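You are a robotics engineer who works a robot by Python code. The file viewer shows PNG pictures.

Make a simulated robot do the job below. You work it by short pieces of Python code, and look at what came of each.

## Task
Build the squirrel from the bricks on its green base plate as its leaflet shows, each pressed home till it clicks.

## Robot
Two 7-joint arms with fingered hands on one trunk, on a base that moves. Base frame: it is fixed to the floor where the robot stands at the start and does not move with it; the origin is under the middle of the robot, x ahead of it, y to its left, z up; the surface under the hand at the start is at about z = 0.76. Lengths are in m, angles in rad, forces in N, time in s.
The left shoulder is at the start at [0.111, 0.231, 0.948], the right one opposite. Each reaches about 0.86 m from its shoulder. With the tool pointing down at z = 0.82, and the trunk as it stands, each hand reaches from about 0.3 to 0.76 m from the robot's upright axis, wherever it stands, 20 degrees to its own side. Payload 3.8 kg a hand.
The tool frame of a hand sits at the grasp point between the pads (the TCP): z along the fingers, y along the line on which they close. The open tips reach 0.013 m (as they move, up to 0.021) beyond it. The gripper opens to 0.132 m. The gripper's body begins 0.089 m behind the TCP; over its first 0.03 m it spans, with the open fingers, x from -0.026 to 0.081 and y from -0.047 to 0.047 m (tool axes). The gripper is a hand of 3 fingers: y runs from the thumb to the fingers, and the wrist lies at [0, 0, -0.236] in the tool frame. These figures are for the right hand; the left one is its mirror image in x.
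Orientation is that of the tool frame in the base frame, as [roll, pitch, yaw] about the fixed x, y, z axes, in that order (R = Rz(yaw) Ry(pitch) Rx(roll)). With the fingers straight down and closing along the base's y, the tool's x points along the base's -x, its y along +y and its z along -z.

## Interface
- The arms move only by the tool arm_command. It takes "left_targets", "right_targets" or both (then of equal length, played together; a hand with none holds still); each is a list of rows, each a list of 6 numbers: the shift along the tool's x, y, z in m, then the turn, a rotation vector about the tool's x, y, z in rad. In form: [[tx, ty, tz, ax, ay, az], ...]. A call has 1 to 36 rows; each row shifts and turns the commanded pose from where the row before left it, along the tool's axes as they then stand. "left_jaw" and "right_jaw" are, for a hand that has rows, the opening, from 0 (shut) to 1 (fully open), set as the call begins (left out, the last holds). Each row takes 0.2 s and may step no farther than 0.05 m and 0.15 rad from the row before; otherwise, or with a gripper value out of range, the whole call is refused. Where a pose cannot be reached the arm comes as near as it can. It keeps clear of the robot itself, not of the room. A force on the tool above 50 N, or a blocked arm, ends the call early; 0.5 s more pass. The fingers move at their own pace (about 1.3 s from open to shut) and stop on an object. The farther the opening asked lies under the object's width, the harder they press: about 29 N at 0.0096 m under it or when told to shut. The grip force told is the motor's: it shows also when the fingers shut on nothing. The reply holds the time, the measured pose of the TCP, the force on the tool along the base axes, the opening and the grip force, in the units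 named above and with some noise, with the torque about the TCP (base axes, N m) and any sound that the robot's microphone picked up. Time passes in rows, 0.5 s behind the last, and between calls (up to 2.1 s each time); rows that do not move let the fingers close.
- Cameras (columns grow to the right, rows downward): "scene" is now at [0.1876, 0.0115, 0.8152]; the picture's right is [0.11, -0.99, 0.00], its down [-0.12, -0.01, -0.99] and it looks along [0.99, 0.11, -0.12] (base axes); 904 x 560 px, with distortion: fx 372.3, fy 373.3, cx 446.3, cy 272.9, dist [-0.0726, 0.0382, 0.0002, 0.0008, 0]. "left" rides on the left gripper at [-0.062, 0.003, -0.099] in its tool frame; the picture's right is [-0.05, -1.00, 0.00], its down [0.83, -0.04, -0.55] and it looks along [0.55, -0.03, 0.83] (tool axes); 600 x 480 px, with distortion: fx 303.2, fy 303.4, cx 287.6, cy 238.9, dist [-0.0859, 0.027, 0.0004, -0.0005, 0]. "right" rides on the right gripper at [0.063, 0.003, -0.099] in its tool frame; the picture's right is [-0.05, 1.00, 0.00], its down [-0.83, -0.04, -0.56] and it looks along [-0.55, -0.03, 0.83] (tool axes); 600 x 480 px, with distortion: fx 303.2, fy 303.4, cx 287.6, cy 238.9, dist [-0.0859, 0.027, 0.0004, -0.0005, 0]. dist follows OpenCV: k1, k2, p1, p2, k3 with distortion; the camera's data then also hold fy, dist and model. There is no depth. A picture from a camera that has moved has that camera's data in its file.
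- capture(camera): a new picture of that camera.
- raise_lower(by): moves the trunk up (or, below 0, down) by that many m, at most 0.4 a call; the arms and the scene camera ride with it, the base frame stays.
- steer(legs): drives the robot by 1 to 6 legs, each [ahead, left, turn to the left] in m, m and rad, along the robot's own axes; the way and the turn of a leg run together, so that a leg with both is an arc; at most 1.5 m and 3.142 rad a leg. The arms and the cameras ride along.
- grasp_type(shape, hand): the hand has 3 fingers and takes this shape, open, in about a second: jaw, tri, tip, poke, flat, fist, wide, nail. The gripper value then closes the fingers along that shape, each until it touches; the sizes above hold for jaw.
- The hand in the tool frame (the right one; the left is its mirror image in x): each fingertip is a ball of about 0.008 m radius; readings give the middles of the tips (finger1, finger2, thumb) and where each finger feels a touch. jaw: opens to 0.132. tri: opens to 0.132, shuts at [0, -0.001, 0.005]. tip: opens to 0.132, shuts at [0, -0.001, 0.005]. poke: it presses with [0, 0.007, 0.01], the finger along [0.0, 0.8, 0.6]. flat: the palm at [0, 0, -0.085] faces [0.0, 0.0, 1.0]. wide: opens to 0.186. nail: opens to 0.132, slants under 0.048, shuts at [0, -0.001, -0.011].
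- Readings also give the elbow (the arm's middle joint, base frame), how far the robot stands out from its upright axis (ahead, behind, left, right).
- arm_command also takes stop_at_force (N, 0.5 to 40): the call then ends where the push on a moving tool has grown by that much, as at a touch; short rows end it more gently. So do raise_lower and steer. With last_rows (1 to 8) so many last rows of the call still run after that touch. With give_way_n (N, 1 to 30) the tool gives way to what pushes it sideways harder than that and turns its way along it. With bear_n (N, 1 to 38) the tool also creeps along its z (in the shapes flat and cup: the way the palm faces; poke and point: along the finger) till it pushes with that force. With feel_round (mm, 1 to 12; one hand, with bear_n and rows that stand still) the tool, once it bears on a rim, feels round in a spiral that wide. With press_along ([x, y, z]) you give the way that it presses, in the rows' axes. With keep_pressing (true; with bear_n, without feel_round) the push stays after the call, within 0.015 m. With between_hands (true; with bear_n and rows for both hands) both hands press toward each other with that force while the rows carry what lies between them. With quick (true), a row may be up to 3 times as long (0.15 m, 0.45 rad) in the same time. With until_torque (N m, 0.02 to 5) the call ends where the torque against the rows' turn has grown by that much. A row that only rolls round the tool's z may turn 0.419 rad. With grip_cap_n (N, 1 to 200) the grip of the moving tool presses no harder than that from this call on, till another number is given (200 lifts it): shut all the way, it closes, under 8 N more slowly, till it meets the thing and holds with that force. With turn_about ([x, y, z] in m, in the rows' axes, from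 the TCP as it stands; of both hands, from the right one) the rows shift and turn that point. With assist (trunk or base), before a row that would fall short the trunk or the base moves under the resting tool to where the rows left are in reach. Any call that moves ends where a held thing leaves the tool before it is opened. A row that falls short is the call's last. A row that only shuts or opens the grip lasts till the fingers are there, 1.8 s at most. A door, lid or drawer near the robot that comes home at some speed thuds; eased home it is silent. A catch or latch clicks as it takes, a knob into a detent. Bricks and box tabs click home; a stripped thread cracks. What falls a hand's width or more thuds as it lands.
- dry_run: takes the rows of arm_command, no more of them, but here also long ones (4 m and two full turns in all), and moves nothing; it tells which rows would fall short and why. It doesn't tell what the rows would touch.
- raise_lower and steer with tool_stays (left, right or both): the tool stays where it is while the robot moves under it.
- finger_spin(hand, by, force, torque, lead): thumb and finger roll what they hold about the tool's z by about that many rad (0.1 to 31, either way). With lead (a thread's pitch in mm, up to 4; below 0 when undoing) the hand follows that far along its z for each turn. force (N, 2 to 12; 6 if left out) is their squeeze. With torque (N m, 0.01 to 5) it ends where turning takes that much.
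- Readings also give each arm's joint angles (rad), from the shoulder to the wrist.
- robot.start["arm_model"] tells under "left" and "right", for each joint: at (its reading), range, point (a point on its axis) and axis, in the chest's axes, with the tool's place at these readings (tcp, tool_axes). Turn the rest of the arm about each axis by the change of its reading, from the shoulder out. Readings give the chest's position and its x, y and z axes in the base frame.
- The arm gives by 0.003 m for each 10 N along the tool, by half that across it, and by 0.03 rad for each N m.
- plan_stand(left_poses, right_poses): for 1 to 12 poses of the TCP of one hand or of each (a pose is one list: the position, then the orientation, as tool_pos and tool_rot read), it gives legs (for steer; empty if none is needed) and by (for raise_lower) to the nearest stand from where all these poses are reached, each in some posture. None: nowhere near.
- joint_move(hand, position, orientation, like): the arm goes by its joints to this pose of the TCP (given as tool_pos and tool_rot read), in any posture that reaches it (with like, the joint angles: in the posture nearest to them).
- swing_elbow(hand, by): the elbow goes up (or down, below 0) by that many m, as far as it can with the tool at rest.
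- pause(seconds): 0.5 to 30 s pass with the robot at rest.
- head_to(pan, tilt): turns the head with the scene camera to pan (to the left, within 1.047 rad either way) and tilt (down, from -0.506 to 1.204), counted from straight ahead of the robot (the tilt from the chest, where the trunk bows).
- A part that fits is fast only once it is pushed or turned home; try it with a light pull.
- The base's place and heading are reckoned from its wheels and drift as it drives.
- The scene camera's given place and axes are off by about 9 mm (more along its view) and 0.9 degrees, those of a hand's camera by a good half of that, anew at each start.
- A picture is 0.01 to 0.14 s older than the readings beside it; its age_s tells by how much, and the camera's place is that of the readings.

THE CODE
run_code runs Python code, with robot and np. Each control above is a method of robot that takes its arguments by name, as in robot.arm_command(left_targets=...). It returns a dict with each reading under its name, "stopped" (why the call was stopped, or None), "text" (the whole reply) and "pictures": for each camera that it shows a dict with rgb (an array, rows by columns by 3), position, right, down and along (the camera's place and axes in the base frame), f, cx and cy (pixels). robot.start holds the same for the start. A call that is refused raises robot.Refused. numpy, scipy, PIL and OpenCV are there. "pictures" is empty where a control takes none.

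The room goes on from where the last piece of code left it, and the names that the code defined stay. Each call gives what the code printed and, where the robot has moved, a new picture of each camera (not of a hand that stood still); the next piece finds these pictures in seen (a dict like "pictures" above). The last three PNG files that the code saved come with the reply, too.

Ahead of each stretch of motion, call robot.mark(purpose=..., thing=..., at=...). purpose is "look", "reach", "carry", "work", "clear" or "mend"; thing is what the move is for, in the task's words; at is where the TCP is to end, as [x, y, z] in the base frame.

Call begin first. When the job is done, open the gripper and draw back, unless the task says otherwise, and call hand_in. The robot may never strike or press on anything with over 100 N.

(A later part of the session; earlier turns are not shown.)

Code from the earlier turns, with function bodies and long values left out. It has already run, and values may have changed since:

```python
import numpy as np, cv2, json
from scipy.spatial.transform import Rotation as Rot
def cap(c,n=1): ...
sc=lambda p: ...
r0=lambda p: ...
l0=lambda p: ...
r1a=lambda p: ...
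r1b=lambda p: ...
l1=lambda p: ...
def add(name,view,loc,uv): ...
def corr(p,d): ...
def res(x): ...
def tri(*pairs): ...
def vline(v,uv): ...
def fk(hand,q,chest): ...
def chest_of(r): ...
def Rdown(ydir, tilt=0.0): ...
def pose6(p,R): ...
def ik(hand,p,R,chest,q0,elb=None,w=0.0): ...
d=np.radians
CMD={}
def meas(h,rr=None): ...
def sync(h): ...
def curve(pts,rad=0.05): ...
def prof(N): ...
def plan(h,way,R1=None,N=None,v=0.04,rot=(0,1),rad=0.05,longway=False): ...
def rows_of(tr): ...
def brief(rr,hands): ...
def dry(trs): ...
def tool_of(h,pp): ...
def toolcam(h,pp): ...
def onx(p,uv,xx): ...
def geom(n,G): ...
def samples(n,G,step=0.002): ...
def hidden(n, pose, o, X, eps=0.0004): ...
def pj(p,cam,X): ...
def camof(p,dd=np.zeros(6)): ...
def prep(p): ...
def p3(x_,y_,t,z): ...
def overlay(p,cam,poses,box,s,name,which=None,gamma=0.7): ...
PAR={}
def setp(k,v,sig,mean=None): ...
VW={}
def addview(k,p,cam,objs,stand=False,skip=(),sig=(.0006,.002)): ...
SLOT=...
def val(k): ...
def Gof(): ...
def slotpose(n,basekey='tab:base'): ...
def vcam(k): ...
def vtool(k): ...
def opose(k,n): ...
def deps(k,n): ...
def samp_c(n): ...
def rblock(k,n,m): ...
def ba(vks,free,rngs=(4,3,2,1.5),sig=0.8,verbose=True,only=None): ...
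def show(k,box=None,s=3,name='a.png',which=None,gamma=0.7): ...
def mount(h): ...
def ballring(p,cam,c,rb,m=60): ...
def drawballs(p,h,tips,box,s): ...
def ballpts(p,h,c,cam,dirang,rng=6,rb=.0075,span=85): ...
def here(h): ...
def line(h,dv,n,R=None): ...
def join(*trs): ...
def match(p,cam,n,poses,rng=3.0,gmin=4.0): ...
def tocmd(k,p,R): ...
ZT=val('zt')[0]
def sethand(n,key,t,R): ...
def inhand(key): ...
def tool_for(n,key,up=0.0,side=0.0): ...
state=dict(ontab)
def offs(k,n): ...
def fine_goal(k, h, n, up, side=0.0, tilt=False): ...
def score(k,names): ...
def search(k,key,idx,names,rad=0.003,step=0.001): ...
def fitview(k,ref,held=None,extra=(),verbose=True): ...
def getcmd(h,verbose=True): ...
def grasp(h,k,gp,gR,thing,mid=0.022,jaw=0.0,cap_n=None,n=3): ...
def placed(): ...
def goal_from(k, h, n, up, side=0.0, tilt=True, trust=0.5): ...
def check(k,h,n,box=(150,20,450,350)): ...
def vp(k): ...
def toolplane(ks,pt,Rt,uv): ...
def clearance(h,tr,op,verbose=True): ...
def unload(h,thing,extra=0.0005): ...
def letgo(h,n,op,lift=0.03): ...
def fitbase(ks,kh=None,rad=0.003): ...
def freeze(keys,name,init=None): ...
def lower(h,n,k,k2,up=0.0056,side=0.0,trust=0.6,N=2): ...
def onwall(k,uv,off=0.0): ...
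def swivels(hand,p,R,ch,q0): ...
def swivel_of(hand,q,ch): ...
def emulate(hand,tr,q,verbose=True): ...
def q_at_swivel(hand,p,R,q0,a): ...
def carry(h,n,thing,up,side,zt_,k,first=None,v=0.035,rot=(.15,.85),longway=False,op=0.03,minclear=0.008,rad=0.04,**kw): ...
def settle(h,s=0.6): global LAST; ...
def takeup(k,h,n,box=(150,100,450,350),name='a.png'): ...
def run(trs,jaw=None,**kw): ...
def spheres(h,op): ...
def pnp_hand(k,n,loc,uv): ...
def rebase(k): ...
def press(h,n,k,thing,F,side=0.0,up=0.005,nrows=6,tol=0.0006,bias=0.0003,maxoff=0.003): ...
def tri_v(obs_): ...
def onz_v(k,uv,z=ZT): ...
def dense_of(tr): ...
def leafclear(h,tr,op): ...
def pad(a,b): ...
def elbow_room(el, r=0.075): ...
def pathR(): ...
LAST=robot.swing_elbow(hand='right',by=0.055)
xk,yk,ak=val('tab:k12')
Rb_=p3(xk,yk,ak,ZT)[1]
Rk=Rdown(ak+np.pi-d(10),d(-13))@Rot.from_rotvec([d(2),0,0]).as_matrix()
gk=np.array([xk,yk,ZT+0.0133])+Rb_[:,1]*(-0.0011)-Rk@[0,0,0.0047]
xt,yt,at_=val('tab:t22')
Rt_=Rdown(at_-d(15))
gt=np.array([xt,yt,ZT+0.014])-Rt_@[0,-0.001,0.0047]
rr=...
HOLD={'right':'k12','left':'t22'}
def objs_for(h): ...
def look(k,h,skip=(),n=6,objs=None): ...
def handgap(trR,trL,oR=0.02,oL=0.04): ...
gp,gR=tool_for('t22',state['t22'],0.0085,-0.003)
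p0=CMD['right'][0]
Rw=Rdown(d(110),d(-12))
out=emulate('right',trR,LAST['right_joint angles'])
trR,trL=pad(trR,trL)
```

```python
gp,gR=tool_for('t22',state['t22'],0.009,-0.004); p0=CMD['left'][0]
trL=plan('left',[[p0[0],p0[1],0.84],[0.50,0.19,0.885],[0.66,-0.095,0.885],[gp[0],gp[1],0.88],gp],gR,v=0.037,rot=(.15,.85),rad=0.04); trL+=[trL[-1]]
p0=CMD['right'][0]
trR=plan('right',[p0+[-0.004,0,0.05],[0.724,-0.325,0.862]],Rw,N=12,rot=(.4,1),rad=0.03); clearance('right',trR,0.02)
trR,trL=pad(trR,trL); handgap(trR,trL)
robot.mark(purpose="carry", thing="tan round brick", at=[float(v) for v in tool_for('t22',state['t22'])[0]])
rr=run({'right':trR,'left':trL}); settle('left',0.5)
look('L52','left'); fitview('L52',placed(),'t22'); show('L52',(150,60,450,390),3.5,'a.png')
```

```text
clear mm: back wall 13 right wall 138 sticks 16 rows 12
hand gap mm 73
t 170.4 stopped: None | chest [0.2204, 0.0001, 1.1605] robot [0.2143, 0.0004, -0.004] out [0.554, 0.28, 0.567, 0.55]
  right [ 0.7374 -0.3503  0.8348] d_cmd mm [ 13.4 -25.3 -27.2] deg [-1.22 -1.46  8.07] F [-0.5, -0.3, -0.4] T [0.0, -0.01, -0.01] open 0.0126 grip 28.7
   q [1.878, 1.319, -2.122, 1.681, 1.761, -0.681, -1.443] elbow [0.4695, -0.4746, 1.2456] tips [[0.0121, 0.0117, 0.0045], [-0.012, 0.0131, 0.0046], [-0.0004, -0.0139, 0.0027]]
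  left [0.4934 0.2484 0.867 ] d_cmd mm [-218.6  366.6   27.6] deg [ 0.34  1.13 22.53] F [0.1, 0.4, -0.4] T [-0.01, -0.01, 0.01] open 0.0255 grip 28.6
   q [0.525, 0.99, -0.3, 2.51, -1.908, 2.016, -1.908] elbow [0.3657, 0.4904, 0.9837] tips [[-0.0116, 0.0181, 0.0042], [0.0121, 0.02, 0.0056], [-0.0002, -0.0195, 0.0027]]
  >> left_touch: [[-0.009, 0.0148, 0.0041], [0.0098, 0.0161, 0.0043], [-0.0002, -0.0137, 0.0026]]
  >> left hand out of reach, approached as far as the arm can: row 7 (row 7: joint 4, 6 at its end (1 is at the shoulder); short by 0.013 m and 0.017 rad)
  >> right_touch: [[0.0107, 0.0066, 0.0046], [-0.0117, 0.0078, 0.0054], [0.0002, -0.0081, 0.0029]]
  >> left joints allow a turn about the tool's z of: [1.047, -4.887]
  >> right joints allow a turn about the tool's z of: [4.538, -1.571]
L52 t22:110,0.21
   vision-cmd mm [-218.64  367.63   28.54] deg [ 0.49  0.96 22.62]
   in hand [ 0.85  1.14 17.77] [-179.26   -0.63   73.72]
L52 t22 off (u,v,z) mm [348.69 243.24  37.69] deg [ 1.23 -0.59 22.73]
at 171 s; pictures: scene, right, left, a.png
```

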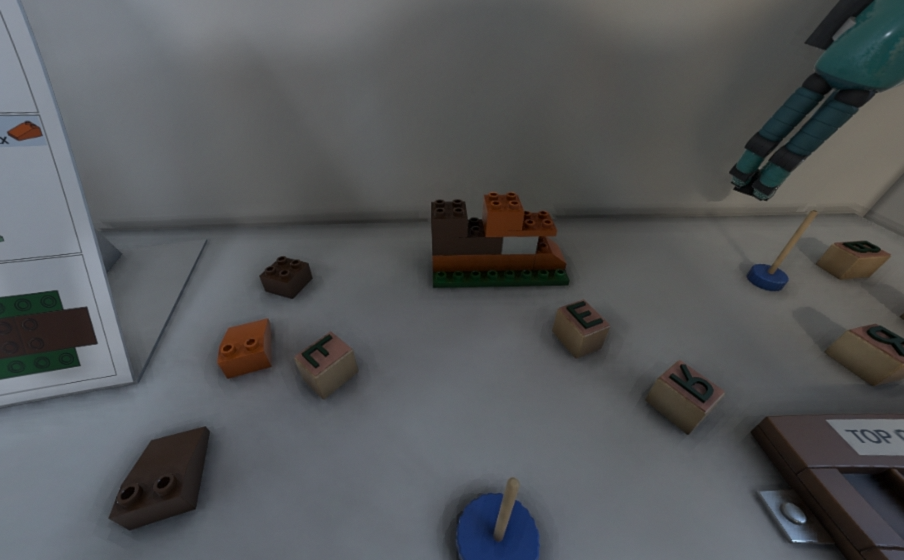

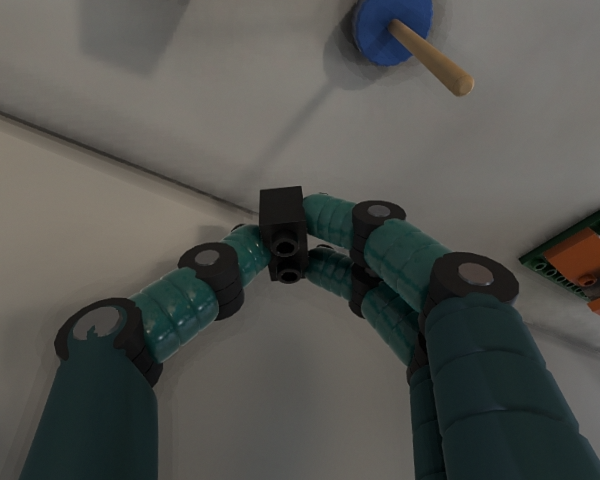

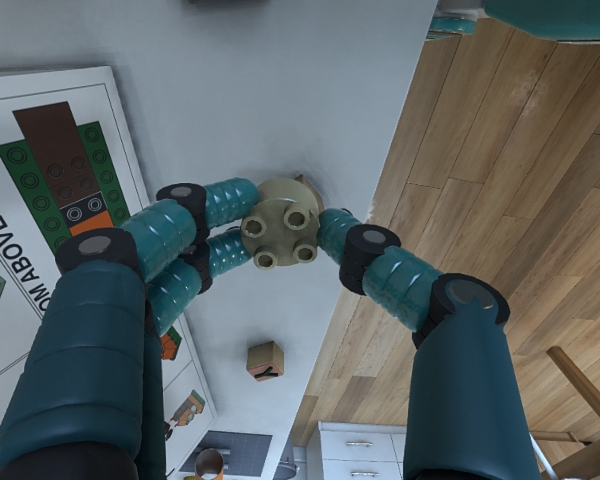

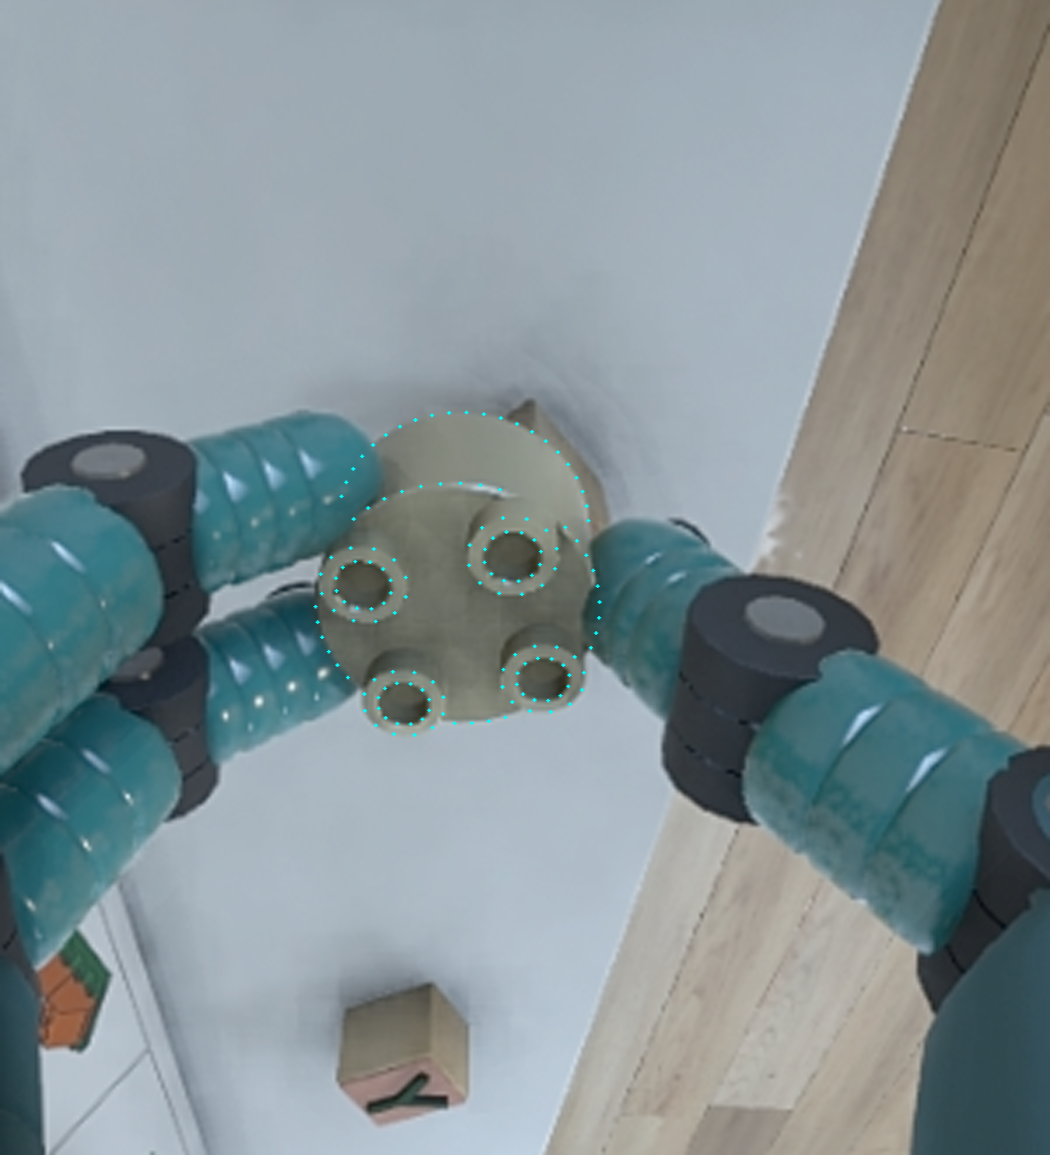

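```python
for h in ('left','right'):
    CMD[h]=meas(h)
    CMD[h]=(getcmd(h),CMD[h][1])
ch=chest_of(LAST); qL=np.array(LAST['left_joint angles']); print('swivel',swivel_of('left',qL,ch))
print(robot.start['arm_model']['left']['range'])
p0=CMD['left'][0]
trL=plan('left',[[0.55,0.17,0.872],[0.66,-0.095,0.88],[gp[0],gp[1],0.878],gp],gR,v=0.037,rot=(.1,.8),rad=0.04); trL+=[trL[-1]]
leafclear('left',trL,0.03)
for a in (None,-20,0,20,35):
    q=qL if a is None else q_at_swivel('left',*CMD['left'],qL,a)[0]
    print(a,np.round(q,2),fk('left',q,ch)[2][3].round(3)); out=emulate('left',trL,q); Q=np.array([q for q,_ in out]); print('    ',Q.min(0).round(2),Q.max(0).round(2))
```

```text
aim left [0.4949 0.2486 0.8694] - tracked mm [1.3 0.2 2.6]
aim right [ 0.7368 -0.3494  0.8349] - tracked mm [-0.8  1.7 -1.4]
swivel -29.851761462423006
[[-1.15192, 2.96706], [-0.40143, 2.56563], [-2.56563, 2.56563], [0.03491, 2.51327], [-2.86234, 2.86234], [-2.00713, 2.00713], [-3.00197, 3.00197]]
leaflet clear mm 74 end 282
None [ 0.52  0.99 -0.3   2.51 -1.91  2.01 -1.91] [0.367 0.492 0.985]
  end q [ 1.48  0.03 -0.89  0.97 -2.17  1.69 -2.4 ] elbow [0.551 0.136 1.054] swivel -34 min elbow-wall mm 624 end 624
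     [ 0.53  0.03 -0.89  0.97 -2.17  1.69 -2.4 ] [ 1.5   0.99 -0.3   2.51 -1.9   2.09 -1.84]
-20 [ 0.6   1.14 -0.42  2.51 -1.85  1.86 -1.85] [0.377 0.512 1.029]
  end q [ 1.51  0.06 -0.96  0.97 -2.09  1.65 -2.38] elbow [0.555 0.139 1.063] swivel -29 min elbow-wall mm 628 end 628
     [ 0.6   0.06 -0.96  0.97 -2.09  1.65 -2.38] [ 1.53  1.14 -0.42  2.51 -1.85  1.99 -1.79]
0 [ 0.75  1.3  -0.62  2.51 -1.8   1.66 -1.81] [0.389 0.527 1.085]
  end q [ 1.55  0.08 -1.05  0.98 -2.    1.6  -2.35] elbow [0.561 0.143 1.075] swivel -23 min elbow-wall mm 631 end 631
     [ 0.75  0.08 -1.05  0.98 -2.    1.6  -2.35] [ 1.58  1.31 -0.62  2.52 -1.8   1.86 -1.74]
20 [ 0.91  1.4  -0.82  2.51 -1.77  1.53 -1.78] [0.398 0.53  1.124]
  end q [ 1.59  0.1  -1.13  0.98 -1.91  1.56 -2.34] elbow [0.565 0.145 1.086] swivel -17 min elbow-wall mm 634 end 634
     [ 0.9   0.1  -1.13  0.98 -1.91  1.53 -2.34] [ 1.62  1.4  -0.82  2.53 -1.78  1.75 -1.71]
35 [ 1.07  1.46 -1.02  2.51 -1.76  1.43 -1.77] [0.406 0.529 1.153]
  end q [ 1.63  0.12 -1.21  0.98 -1.82  1.51 -2.32] elbow [0.568 0.146 1.098] swivel -11 min elbow-wall mm 635 end 635
     [ 1.07  0.12 -1.21  0.98 -1.82  1.42 -2.32] [ 1.66  1.46 -1.02  2.54 -1.76  1.65 -1.68]
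at 171 s; pictures: scene
```

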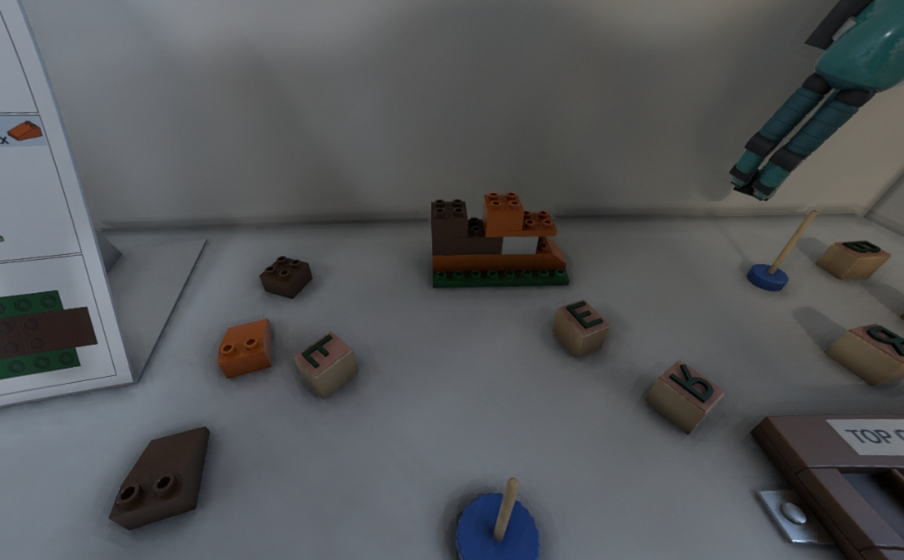

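```python
robot.mark(purpose="mend", thing="tan round brick", at=[float(v) for v in CMD['left'][0]])
LAST=robot.swing_elbow(hand='left',by=0.24); brief(LAST,['left']); ch=chest_of(LAST); print(LAST['text'].split('\n')[-3:])
CMD['left']=meas('left'); CMD['left']=(getcmd('left'),CMD['left'][1])
qL=np.array(LAST['left_joint angles']); print('swivel',swivel_of('left',qL,ch))
trL=plan('left',[[0.55,0.17,0.872],[0.66,-0.095,0.88],[gp[0],gp[1],0.878],gp],gR,v=0.037,rot=(.1,.8),rad=0.04); trL+=[trL[-1]]
out=emulate('left',trL,qL); Q=np.array([q for q,_ in out]); print('    ',Q.min(0).round(2),Q.max(0).round(2))
dry({'left':trL}); print((np.array(LAST['left_fingertips'])@gR.T+gp).round(3))
```

```text
t 171.6 stopped: None | chest [0.2197, -0.0003, 1.1617] robot [0.2143, 0.0004, -0.004] out [0.555, 0.28, 0.57, 0.55]
  left [0.4938 0.2483 0.8667] d_cmd mm [-1.1 -0.3 -2.7] deg [-0.01  0.11 -0.  ] F [-0.1, -0.2, 1.1] T [-0.01, -0.05, 0.0] open 0.0255 grip 28.9
   q [0.534, 1.012, -0.321, 2.508, -1.902, 1.99, -1.902] elbow [0.369, 0.4938, 0.9964] tips [[-0.0116, 0.0181, 0.0042], [0.0121, 0.02, 0.0056], [-0.0002, -0.0195, 0.0027]]
  >> left_touch: [[-0.0089, 0.0158, 0.004], [0.0087, 0.0157, 0.0049], [0.0005, -0.0131, 0.0028]]
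  >> left hand out of reach, approached as far as the arm can: row 1
  >> right_touch: [[0.0104, 0.007, 0.0047], [-0.0118, 0.0076, 0.0045], [-0.0003, -0.0083, 0.0025]]
['chest position: [0.2197, -0.0003, 1.1617]', 'chest axes: [[0.9708, -0.0043, -0.24], [0.0045, 1.0, 0.0], [0.24, -0.0011, 0.9708]]', 'head pan, tilt: [-0.098, 0.681]']
aim left [0.4949 0.2486 0.8694] - tracked mm [1.1 0.3 2.7]
swivel -28.364411153736167
  end q [ 1.48  0.03 -0.9   0.97 -2.16  1.68 -2.4 ] elbow [0.55  0.136 1.057] swivel -33 min elbow-wall mm 624 end 624
     [ 0.54  0.03 -0.9   0.97 -2.16  1.68 -2.4 ] [ 1.5   1.01 -0.32  2.5  -1.9   2.07 -1.84]
every row is in reach
left fingertips at the last pose, as now bent (base frame): [[0.726, -0.135, 0.835], [0.735, -0.113, 0.834], [0.694, -0.111, 0.836]]
[[ 0.725 -0.135  0.835]
 [ 0.735 -0.114  0.834]
 [ 0.694 -0.112  0.837]]
at 172 s; pictures: scene
```

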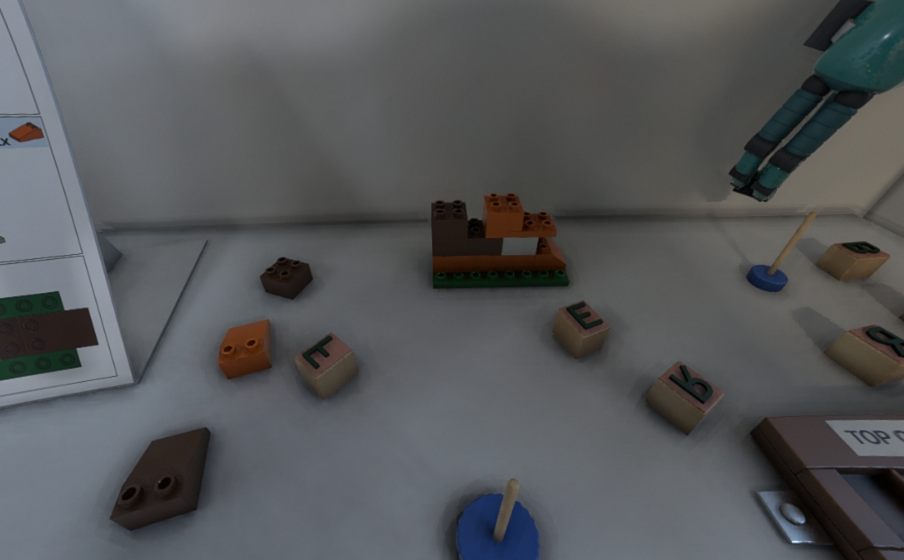

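```python
trL=plan('left',[[0.56,0.17,0.868],[0.66,-0.095,0.878],[gp[0],gp[1],0.878],gp],gR,v=0.035,rot=(.1,.8),rad=0.04); trL+=[trL[-1]]
leafclear('left',trL,0.03); clearance('left',trL,0.03)
trR=plan('right',[[0.724,-0.325,0.862]],Rw,N=6); clearance('right',trR,0.02)
trR,trL=pad(trR,trL); handgap(trR,trL)
txt=robot.dry_run(left_targets=rows_of(trL),right_targets=rows_of(trR))['text']; print(txt)
if 'every row is in reach' in txt:
    robot.mark(purpose="carry", thing="tan round brick", at=[float(v) for v in tool_for('t22',state['t22'])[0]])
    rr=run({'right':trR,'left':trL}); settle('left',0.5)
    look('L53','left'); VW['L53']['cmd']=meas('left'); fitview('L53',placed(),'t22'); show('L53',(150,60,450,390),3.5,'a.png')
```

```text
leaflet clear mm 66 end 282
clear mm: back wall 26 right wall 369 sticks 112 rows 17
clear mm: back wall 24 right wall 150 sticks 31 rows 6
hand gap mm 73
every row is in reach
left fingertips at the last pose, as now bent (base frame): [[0.726, -0.136, 0.836], [0.735, -0.113, 0.834], [0.695, -0.111, 0.836]]
right fingertips at the last pose, as now bent (base frame): [[0.71, -0.317, 0.855], [0.732, -0.308, 0.86], [0.73, -0.338, 0.86]]
t 175.2 stopped: None | chest [0.2194, -0.0002, 1.1621] robot [0.2143, 0.0004, -0.004] out [0.561, 0.28, 0.314, 0.548]
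  right [ 0.7243 -0.3233  0.8622] d_cmd mm [0.3 1.7 0.2] deg [0.12 0.25 0.02] F [0.0, -0.2, -0.4] T [0.02, 0.03, -0.05] open 0.0124 grip 29.3
   q [1.965, 1.323, -2.142, 1.775, 1.733, -0.74, -1.196] elbow [0.4708, -0.4691, 1.2628] tips [[0.0121, 0.0117, 0.0045], [-0.012, 0.0131, 0.0046], [-0.0004, -0.0139, 0.0027]]
  left [ 0.7132 -0.119   0.8393] d_cmd mm [ 1.2 -0.8 -0.1] deg [ 0.06 -0.14  0.08] F [0.7, 0.1, 0.4] T [0.03, -0.03, 0.03] open 0.0255 grip 28.9
   q [1.609, 0.112, -1.176, 0.97, -1.866, 1.527, -2.33] elbow [0.5641, 0.1426, 1.0914] tips [[-0.0116, 0.0181, 0.0042], [0.0121, 0.02, 0.0056], [-0.0002, -0.0195, 0.0027]]
  >> left_touch: [[-0.0095, 0.0151, 0.0037], [0.0083, 0.0158, 0.0046], [-0.0003, -0.0128, 0.0035]]
  >> right_touch: [[0.0115, 0.007, 0.0054], [-0.0114, 0.0082, 0.0052], [0.0001, -0.0072, 0.003]]
  >> left joints allow a turn about the tool's z of: [0.698, -5.585]
  >> right joints allow a turn about the tool's z of: [4.363, -1.745]
L53 o26:77,0.21 o22:150,0.23 op24:70,0.51 b24:61,0.46 w22:21,0.35 os22:102,0.30 b22b:165,0.20 t22:123,0.23 base:229,0.29
   vision-cmd mm [-0.32  0.8   0.99] deg [-0.1  -0.02  0.26]
   in hand [ 0.8   1.24 17.83] [-179.38   -0.71   73.76]
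L53 t22 off (u,v,z) mm [-4.04 -1.05 10.06] deg [ 0.13 -0.06  0.52]
at 176 s; pictures: scene, right, left, a.png
```

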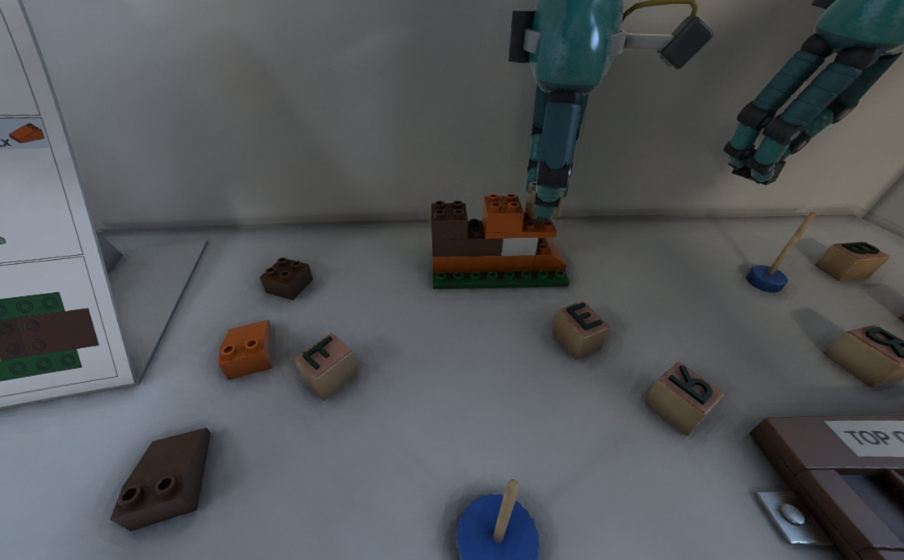

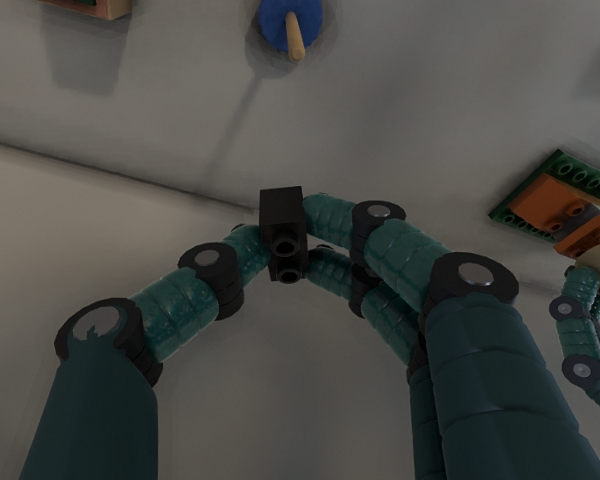

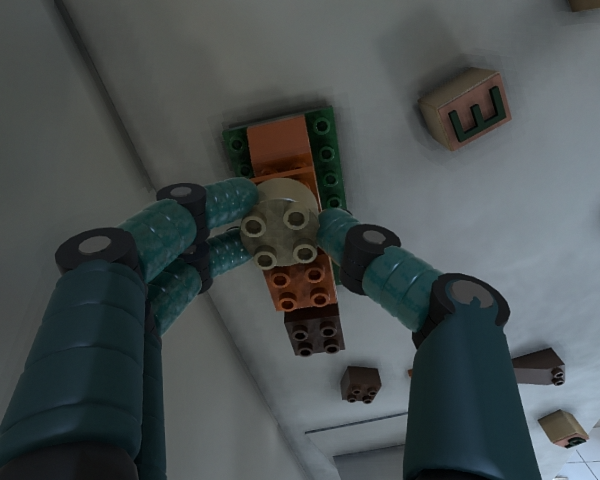

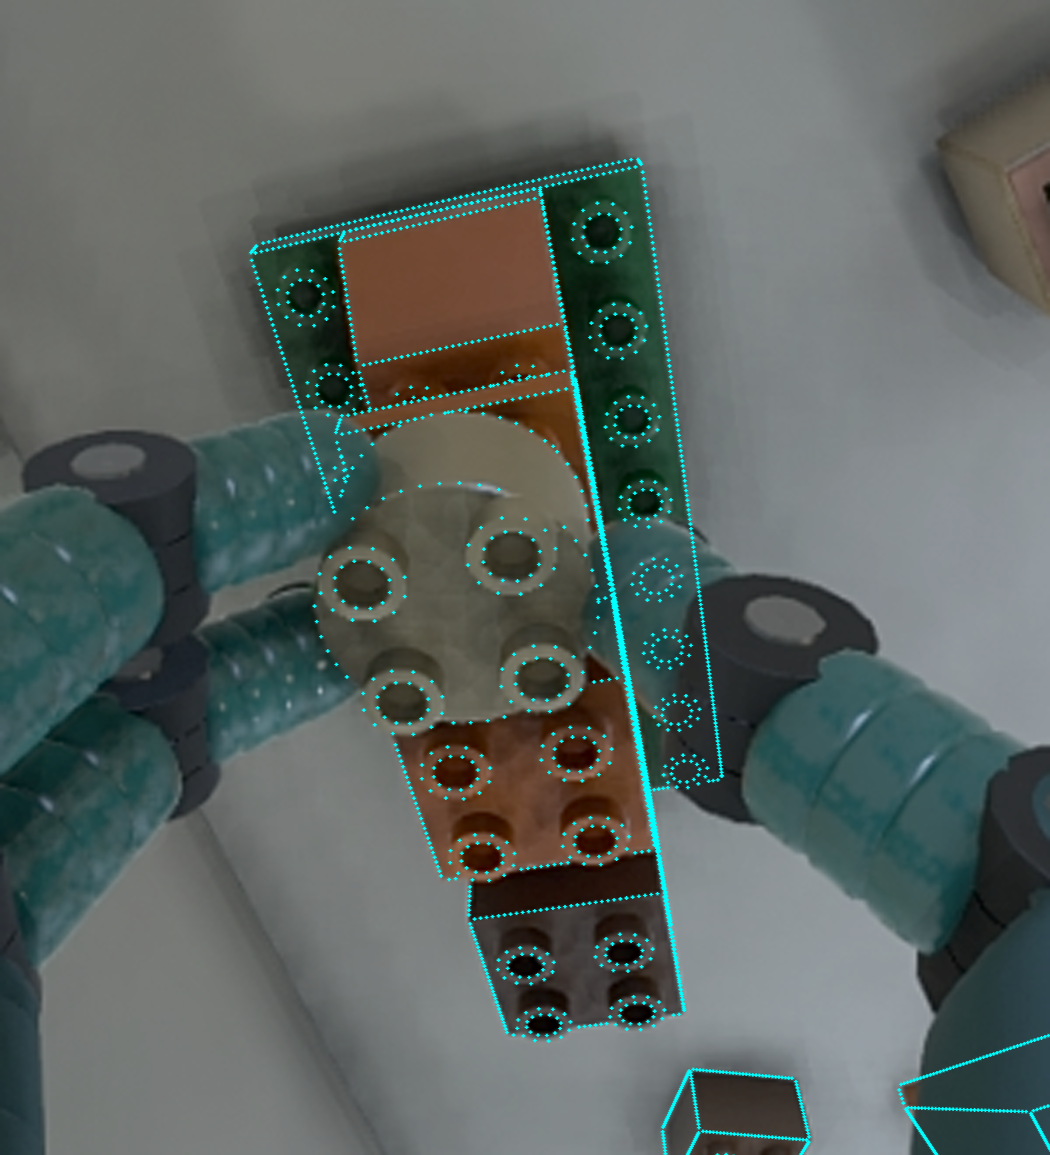

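```python
rebase('L53'); lower('left','t22','L53','L54',up=0.006,side=-0.0005,trust=1.0,N=3); show('L54',(150,60,450,390),3.5,'a.png')
gp,gR=goal_from('L54','left','t22',0.005,0,True,1.0); print(gp-CMD['left'][0])
```

```text
t 176.8 stopped: None | chest [0.2194, -0.0003, 1.1621] robot [0.2143, 0.0004, -0.004] out [0.56, 0.28, 0.313, 0.548]
  left [ 0.712  -0.1141  0.8361] d_cmd mm [-0.   0.4 -0.2] deg [ 0.05  0.   -0.38] F [0.3, 0.3, 0.3] T [0.02, 0.0, -0.02] open 0.0255 grip 28.6
   q [1.599, 0.127, -1.18, 0.995, -1.869, 1.524, -2.33] elbow [0.5658, 0.1524, 1.0929] tips [[-0.0116, 0.0181, 0.0042], [0.0121, 0.02, 0.0056], [-0.0002, -0.0195, 0.0027]]
  >> left_touch: [[-0.009, 0.0157, 0.0039], [0.0093, 0.0161, 0.0049], [0.0002, -0.0126, 0.0031]]
  >> right_touch: [[0.0106, 0.0069, 0.005], [-0.0115, 0.0079, 0.005], [-0.0003, -0.0073, 0.0031]]
  >> left joints allow a turn about the tool's z of: [0.698, -5.585]
L54 o26:80,0.39 o22:149,0.23 op24:76,0.43 b24:60,0.82 w22:25,0.47 os22:92,0.37 b22b:164,0.21 t22:124,0.24 base:244,0.30
   vision-cmd mm [0.   0.45 0.63] deg [ 0.06  0.04 -0.05]
   in hand [ 0.75  1.29 17.78] [-179.43   -0.61   73.78]
L54 t22 off (u,v,z) mm [-0.1   0.01  6.68] deg [-0.06 -0.01 -0.07]
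[ 0.      0.0001 -0.0017]
at 177 s; pictures: scene, left, a.png
```

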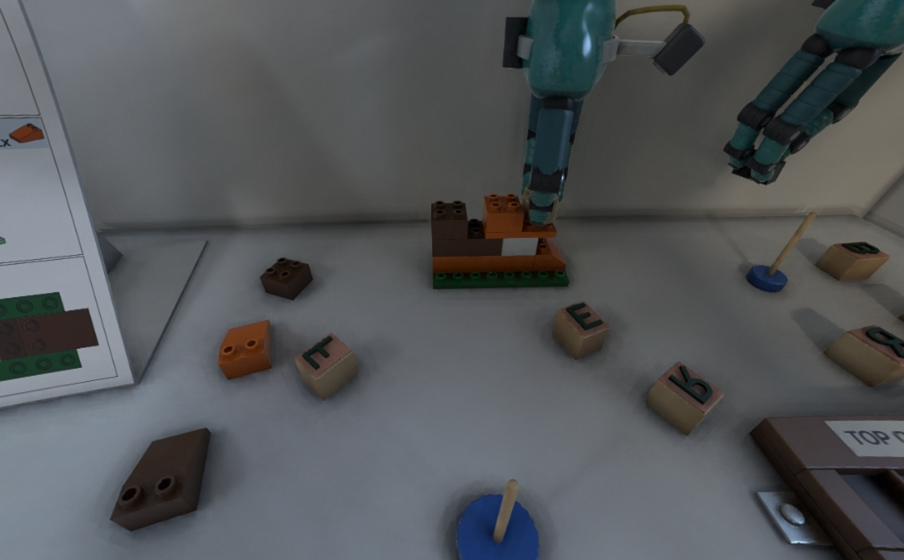

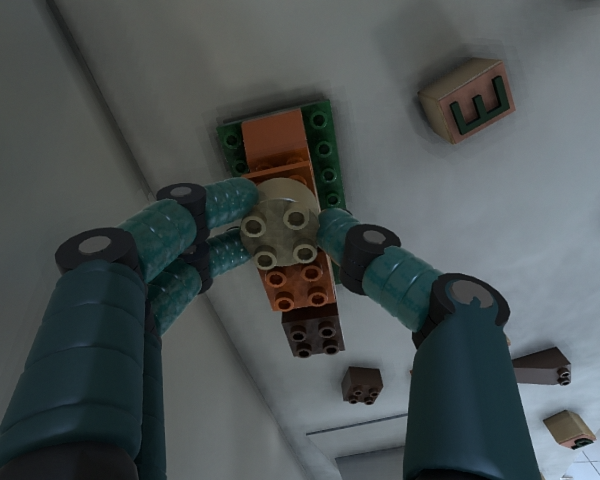

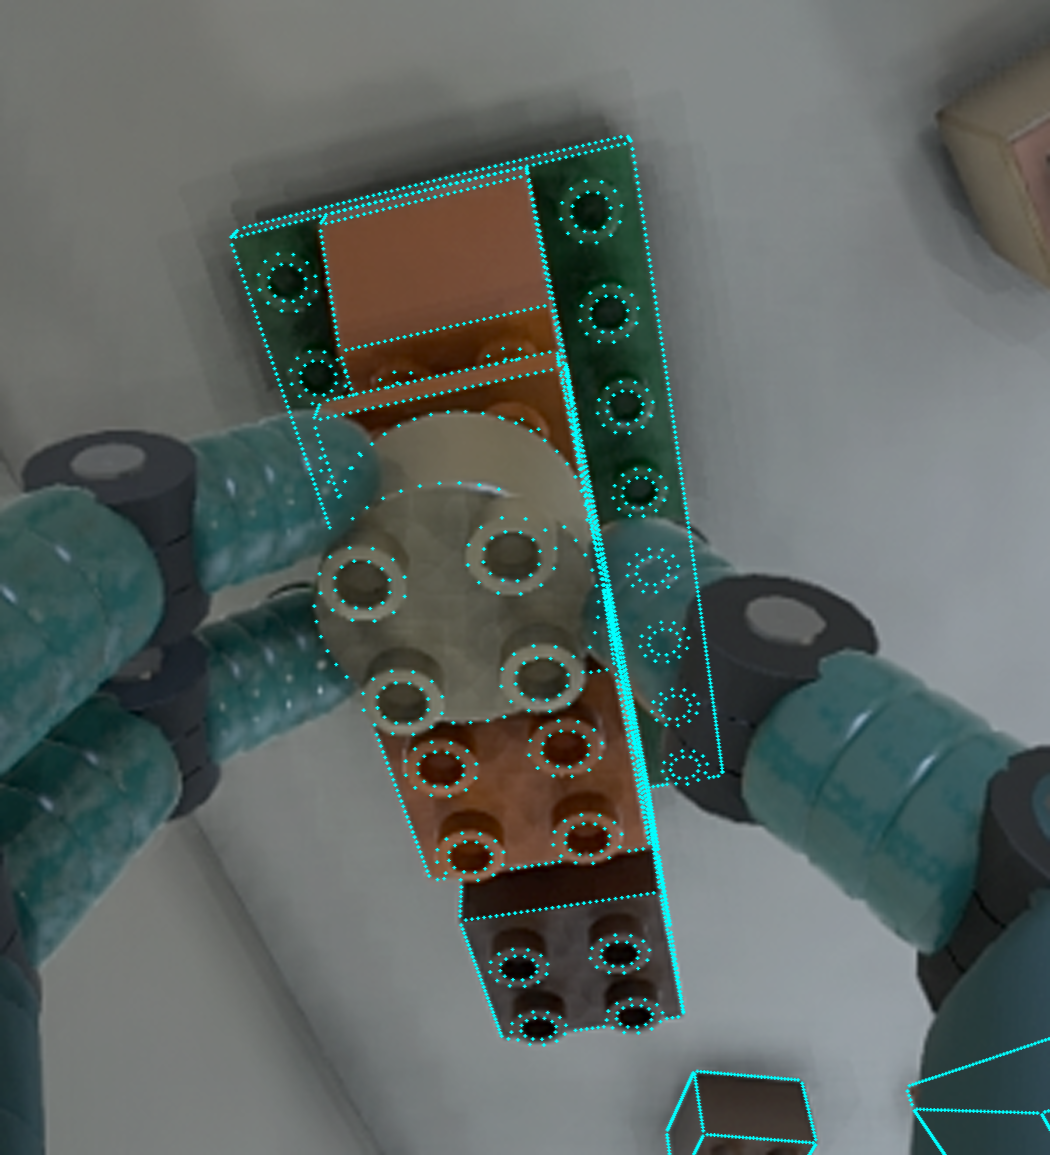

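```python
ok=press('left','t22','L54',"tan round brick",19,bias=0.0001); print(ok)
check('L55','left','t22',(150,60,450,390))
```

```text
t 178.3 stopped: None | chest [0.2181, 0.0005, 1.162] robot [0.2143, 0.0005, -0.004] out [0.561, 0.28, 0.314, 0.547]
  left [ 0.7127 -0.1136  0.8271] d_cmd mm [ 0.6  0.7 -9.2] deg [ 0.11 -0.26 -0.27] F [-2.1, 3.4, 20.0] T [0.03, -0.03, 0.02] open 0.0266 grip 28.9
   q [1.587, 0.115, -1.19, 0.972, -1.876, 1.503, -2.34] elbow [0.5633, 0.1448, 1.0868] tips [[-0.0116, 0.0181, 0.0042], [0.0118, 0.0205, 0.0042], [-0.0002, -0.0195, 0.0027]]
  >> left_mean force: [-1.39, 2.35, 14.13]
  >> left_touch: [[-0.009, 0.0149, 0.0043], [0.0097, 0.0157, 0.0039], [-0.0001, -0.0128, 0.003]]
  >> right_mean force: [-0.1, 0.06, 0.07]
  >> right_touch: [[0.0114, 0.007, 0.0054], [-0.0122, 0.0071, 0.0051], [-0.0003, -0.0078, 0.0026]]
  >> left joints allow a turn about the tool's z of: [0.698, -5.585]
  >> heard: click
True
L55 o26:81,0.44 o22:166,0.27 op24:70,0.51 b24:67,0.75 w22:22,0.67 os22:95,0.40 b22b:166,0.24 t22:125,0.28 base:225,0.33
   vision-cmd mm [-0.1  -0.29  1.07] deg [-0.31  0.05  0.29]
   in hand [ 0.8   0.53 16.21] [-178.79   -1.22   73.79]
L55 t22 off (u,v,z) mm [ 0.27  0.13 -0.54] deg [ 0.35 -0.39  0.05]
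at 178 s; pictures: scene, left, a.png
```

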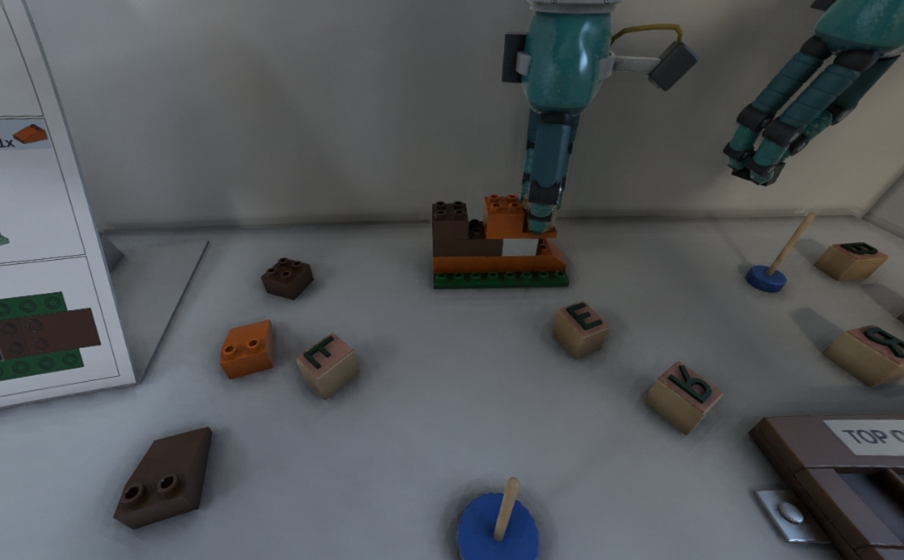

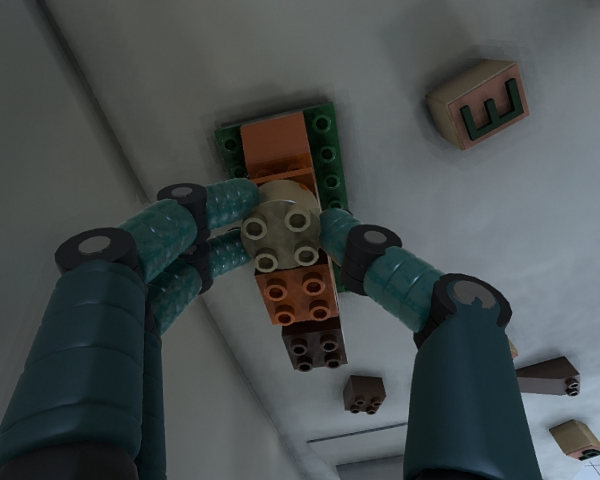

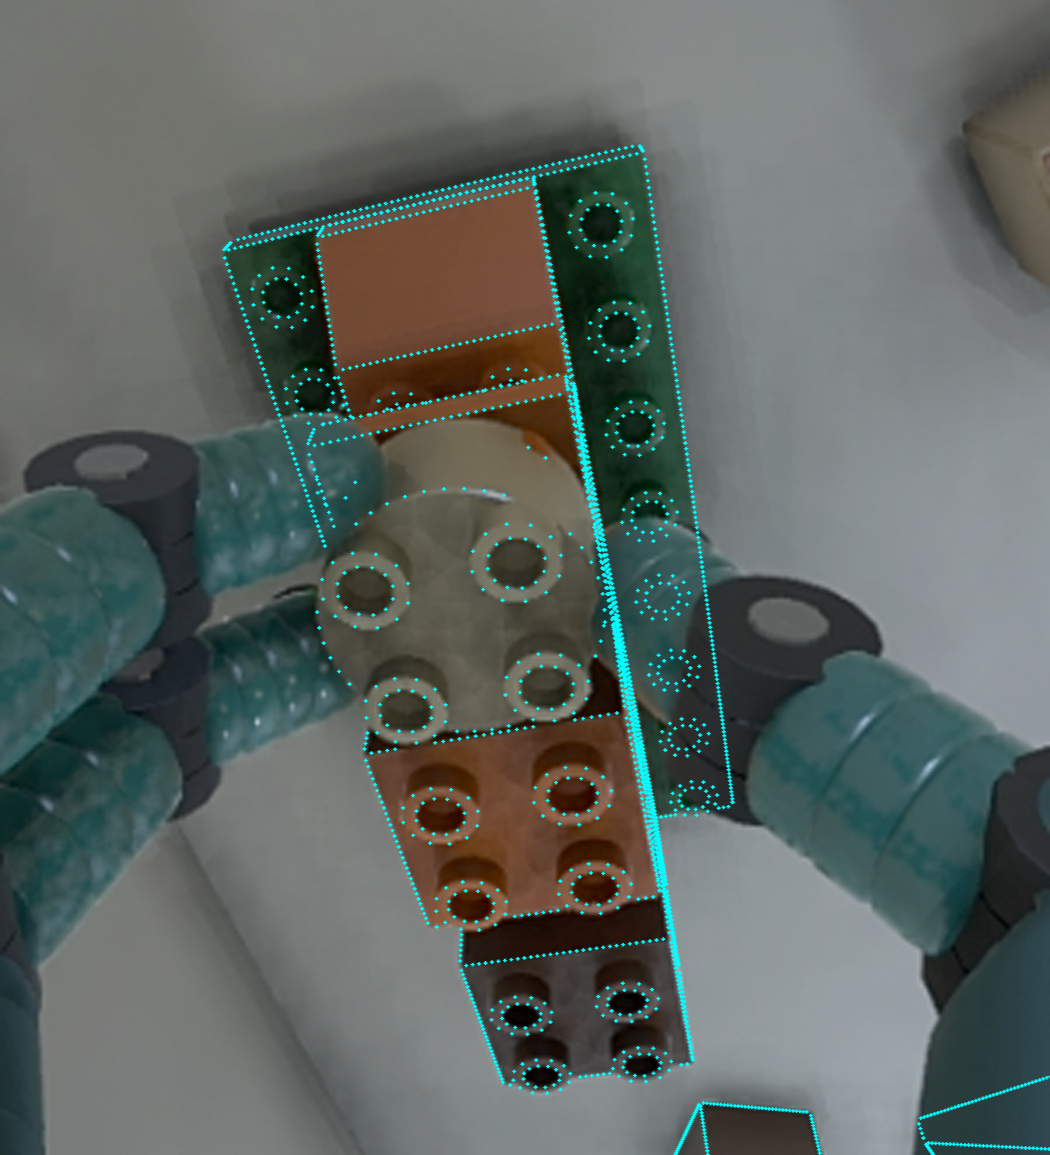

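```python
unload('left',"tan round brick"); letgo('left','t22',0.044); HOLD['left']=None
ch=chest_of(LAST)
xo,yo,ao=val('tab:os23'); uo=np.array([np.cos(ao),np.sin(ao),0]); Ro=Rdown(ao+np.pi/2)
go=np.array([xo,yo,ZT+0.0100])-0.0055*uo-Ro@[0,0,0.0047]; ho=np.r_[go[:2],0.808]
leafclear('left',[(ho,Ro),(go,Ro)],0.046)
trL=plan('left',[[0.68,-0.09,0.872],[ho[0]+0.01,ho[1]-0.04,0.862],ho],Ro,v=0.035,rot=(.06,.88),rad=0.04)
clearance('left',trL,0.046); leafclear('left',trL,0.046); handgap([CMD['right']],trL)
out=emulate('left',trL,LAST['left_joint angles']); Q=np.array([q for q,_ in out]); print('    ',Q.min(0).round(2),Q.max(0).round(2)); print(np.array([e for _,e in out[::4]]).round(3))
dry({'left':trL})
```

```text
aim left [ 0.7117 -0.1142  0.8189] - tracked mm [ -0.4   0.  -17.4]
t 179.0 stopped: None | chest [0.2186, -0.0011, 1.162] robot [0.2143, 0.0004, -0.004] out [0.561, 0.28, 0.313, 0.548]
  left [ 0.7121 -0.1155  0.8288] d_cmd mm [ 0.  -1.2  1.2] deg [ 0.11 -0.26 -0.27] F [0.6, -0.4, 1.1] T [-0.01, -0.06, 0.02] open 0.0271 grip 29.1
   q [1.592, 0.12, -1.192, 0.981, -1.873, 1.506, -2.334] elbow [0.5645, 0.1453, 1.0906] tips [[-0.0116, 0.0181, 0.0042], [0.0118, 0.0205, 0.0042], [0.0001, -0.0189, 0.0027]]
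  >> left_touch: [[-0.009, 0.0151, 0.0038], [0.0089, 0.0158, 0.0037], [-0.0003, -0.0131, 0.0025]]
  >> right_touch: [[0.0102, 0.0074, 0.0044], [-0.0119, 0.0083, 0.0052], [-0.0002, -0.0084, 0.0025]]
  >> left joints allow a turn about the tool's z of: [0.698, -5.585]
t 181.0 stopped: None | chest [0.2188, -0.0011, 1.1622] robot [0.2143, 0.0004, -0.004] out [0.566, 0.28, 0.313, 0.548]
  left [ 0.7122 -0.1149  0.8588] d_cmd mm [ 0.1 -0.6  1.2] deg [ 0.13 -0.03 -0.27] F [0.4, 0.2, -0.5] T [-0.01, -0.01, 0.0] open 0.044 grip 0.1
   q [1.632, 0.14, -1.169, 1.014, -1.841, 1.553, -2.318] elbow [0.5713, 0.1513, 1.0983] tips [[-0.0115, 0.0305, 0.0053], [0.0124, 0.0302, 0.005], [0.0002, -0.0307, 0.0039]]
  >> right_touch: [[0.0106, 0.0072, 0.005], [-0.0121, 0.0082, 0.005], [-0.0001, -0.0074, 0.0035]]
  >> left joints allow a turn about the tool's z of: [0.698, -5.585]
leaflet clear mm 14 end 14
clear mm: back wall 24 right wall 373 sticks 133 rows 22
leaflet clear mm 24 end 24
hand gap mm 84
  end q [ 1.06  0.79 -0.92  1.94 -2.02  1.71 -0.08] elbow [0.498 0.401 1.017] swivel -21 min elbow-wall mm 641 end 886
     [ 1.06  0.15 -1.17  1.02 -2.02  1.55 -2.31] [ 1.63  0.79 -0.91  1.94 -1.84  1.77 -0.05]
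[[0.569 0.152 1.103]
 [0.576 0.194 1.097]
 [0.573 0.254 1.079]
 [0.559 0.309 1.061]
 [0.534 0.36  1.043]
 [0.504 0.395 1.02 ]]
every row is in reach
left fingertips at the last pose, as now bent (base frame): [[0.629, 0.164, 0.804], [0.606, 0.158, 0.804], [0.633, 0.102, 0.804]]
at 181 s; pictures: scene, left
```

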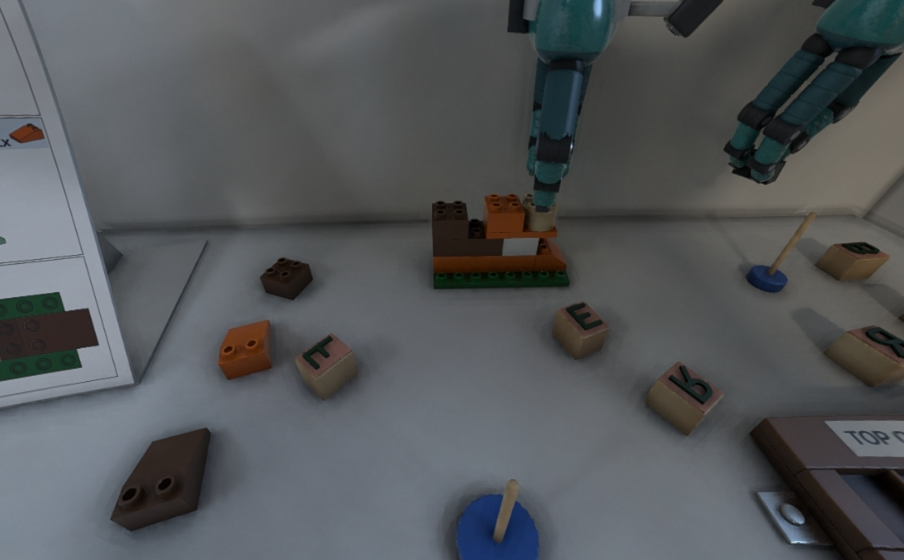

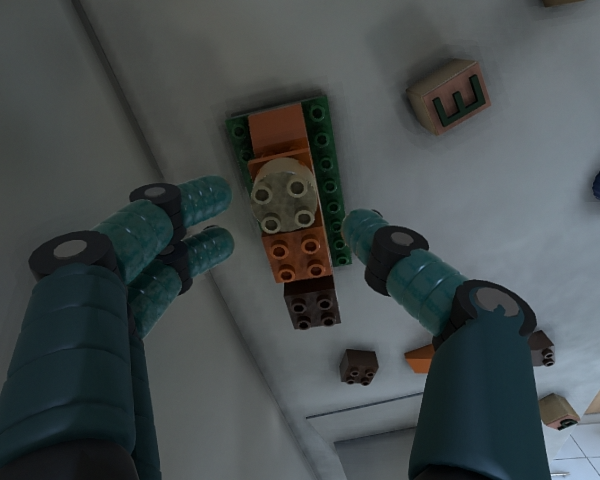

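```python
robot.mark(purpose="reach", thing="orange 2x3 slope", at=[float(v) for v in go])
rr=run({'left':trL},jaw={'left':0.045}); settle('left',0.5)
look('S56','scene'); look('L56','left'); VW['L56']['cmd']=meas('left'); fitbase('S56')
fitview('L56',['os23','b22a']); show('L56',(130,0,470,340),3.2,'a.png')
for k,n in (('L56','os23'),):
    PAR['tab:'+n][1][:]=val('tab:'+n); sig=PAR['tab:'+n][2].copy(); PAR['tab:'+n][2][:]=[.001,.001,.05]
    M=ba([k],['v:'+k,'tab:'+n],rngs=(2,1.5,1.5),only=[n,'b22a'],verbose=False); PAR['tab:'+n][2][:]=sig
    print(n,val('tab:'+n),[(len(m['w']),np.median(abs(rblock(k,n_,m))).round(2)) for _,n_,m in M], (vtool(k)[0]-meas(VW[k]['cam'])[0])*1000)
```

```text
t 185.9 stopped: None | chest [0.2188, -0.0011, 1.1622] robot [0.2143, 0.0004, -0.004] out [0.534, 0.28, 0.474, 0.548]
  left [0.6252 0.1308 0.8083] d_cmd mm [ 1.  -0.2  0.3] deg [ 0.01  0.06 -0.26] F [0.8, 0.0, -0.1] T [0.02, -0.03, 0.03] open 0.0454 grip 0.0
   q [1.11, 0.82, -0.984, 1.946, -1.979, 1.658, -0.054] elbow [0.502, 0.4016, 1.0301] tips [[-0.0115, 0.0305, 0.0053], [0.0119, 0.0312, 0.0046], [-0.0002, -0.0323, 0.0041]]
  >> right_touch: [[0.0113, 0.0062, 0.0049], [-0.0128, 0.0065, 0.0037], [-0.0002, -0.009, 0.0035]]
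  >> left joints allow a turn about the tool's z of: [2.967, -3.142]
base [ 0.7157 -0.0824  1.5009] moved [-0.1 -0.5 -3. ] S56/o26:85,0.33 S56/o22:142,0.39 S56/op24:91,0.25 S56/b24:81,0.24 S56/w22:47,0.24 S56/os22:76,0.26 S56/b22b:116,0.27 S56/t22:88,0.46 S56/base:207,0.32
L56 os23:128,0.24 b22a:101,0.30
   vision-cmd mm [-2.28  1.06  1.72] deg [0.08 0.02 0.01]
os23 [0.6294 0.1325 0.2682] [(128, np.float64(0.24)), (102, np.float64(0.29))] [-2.2987  1.1513  1.9326]
at 186 s; pictures: scene, left, a.png
```

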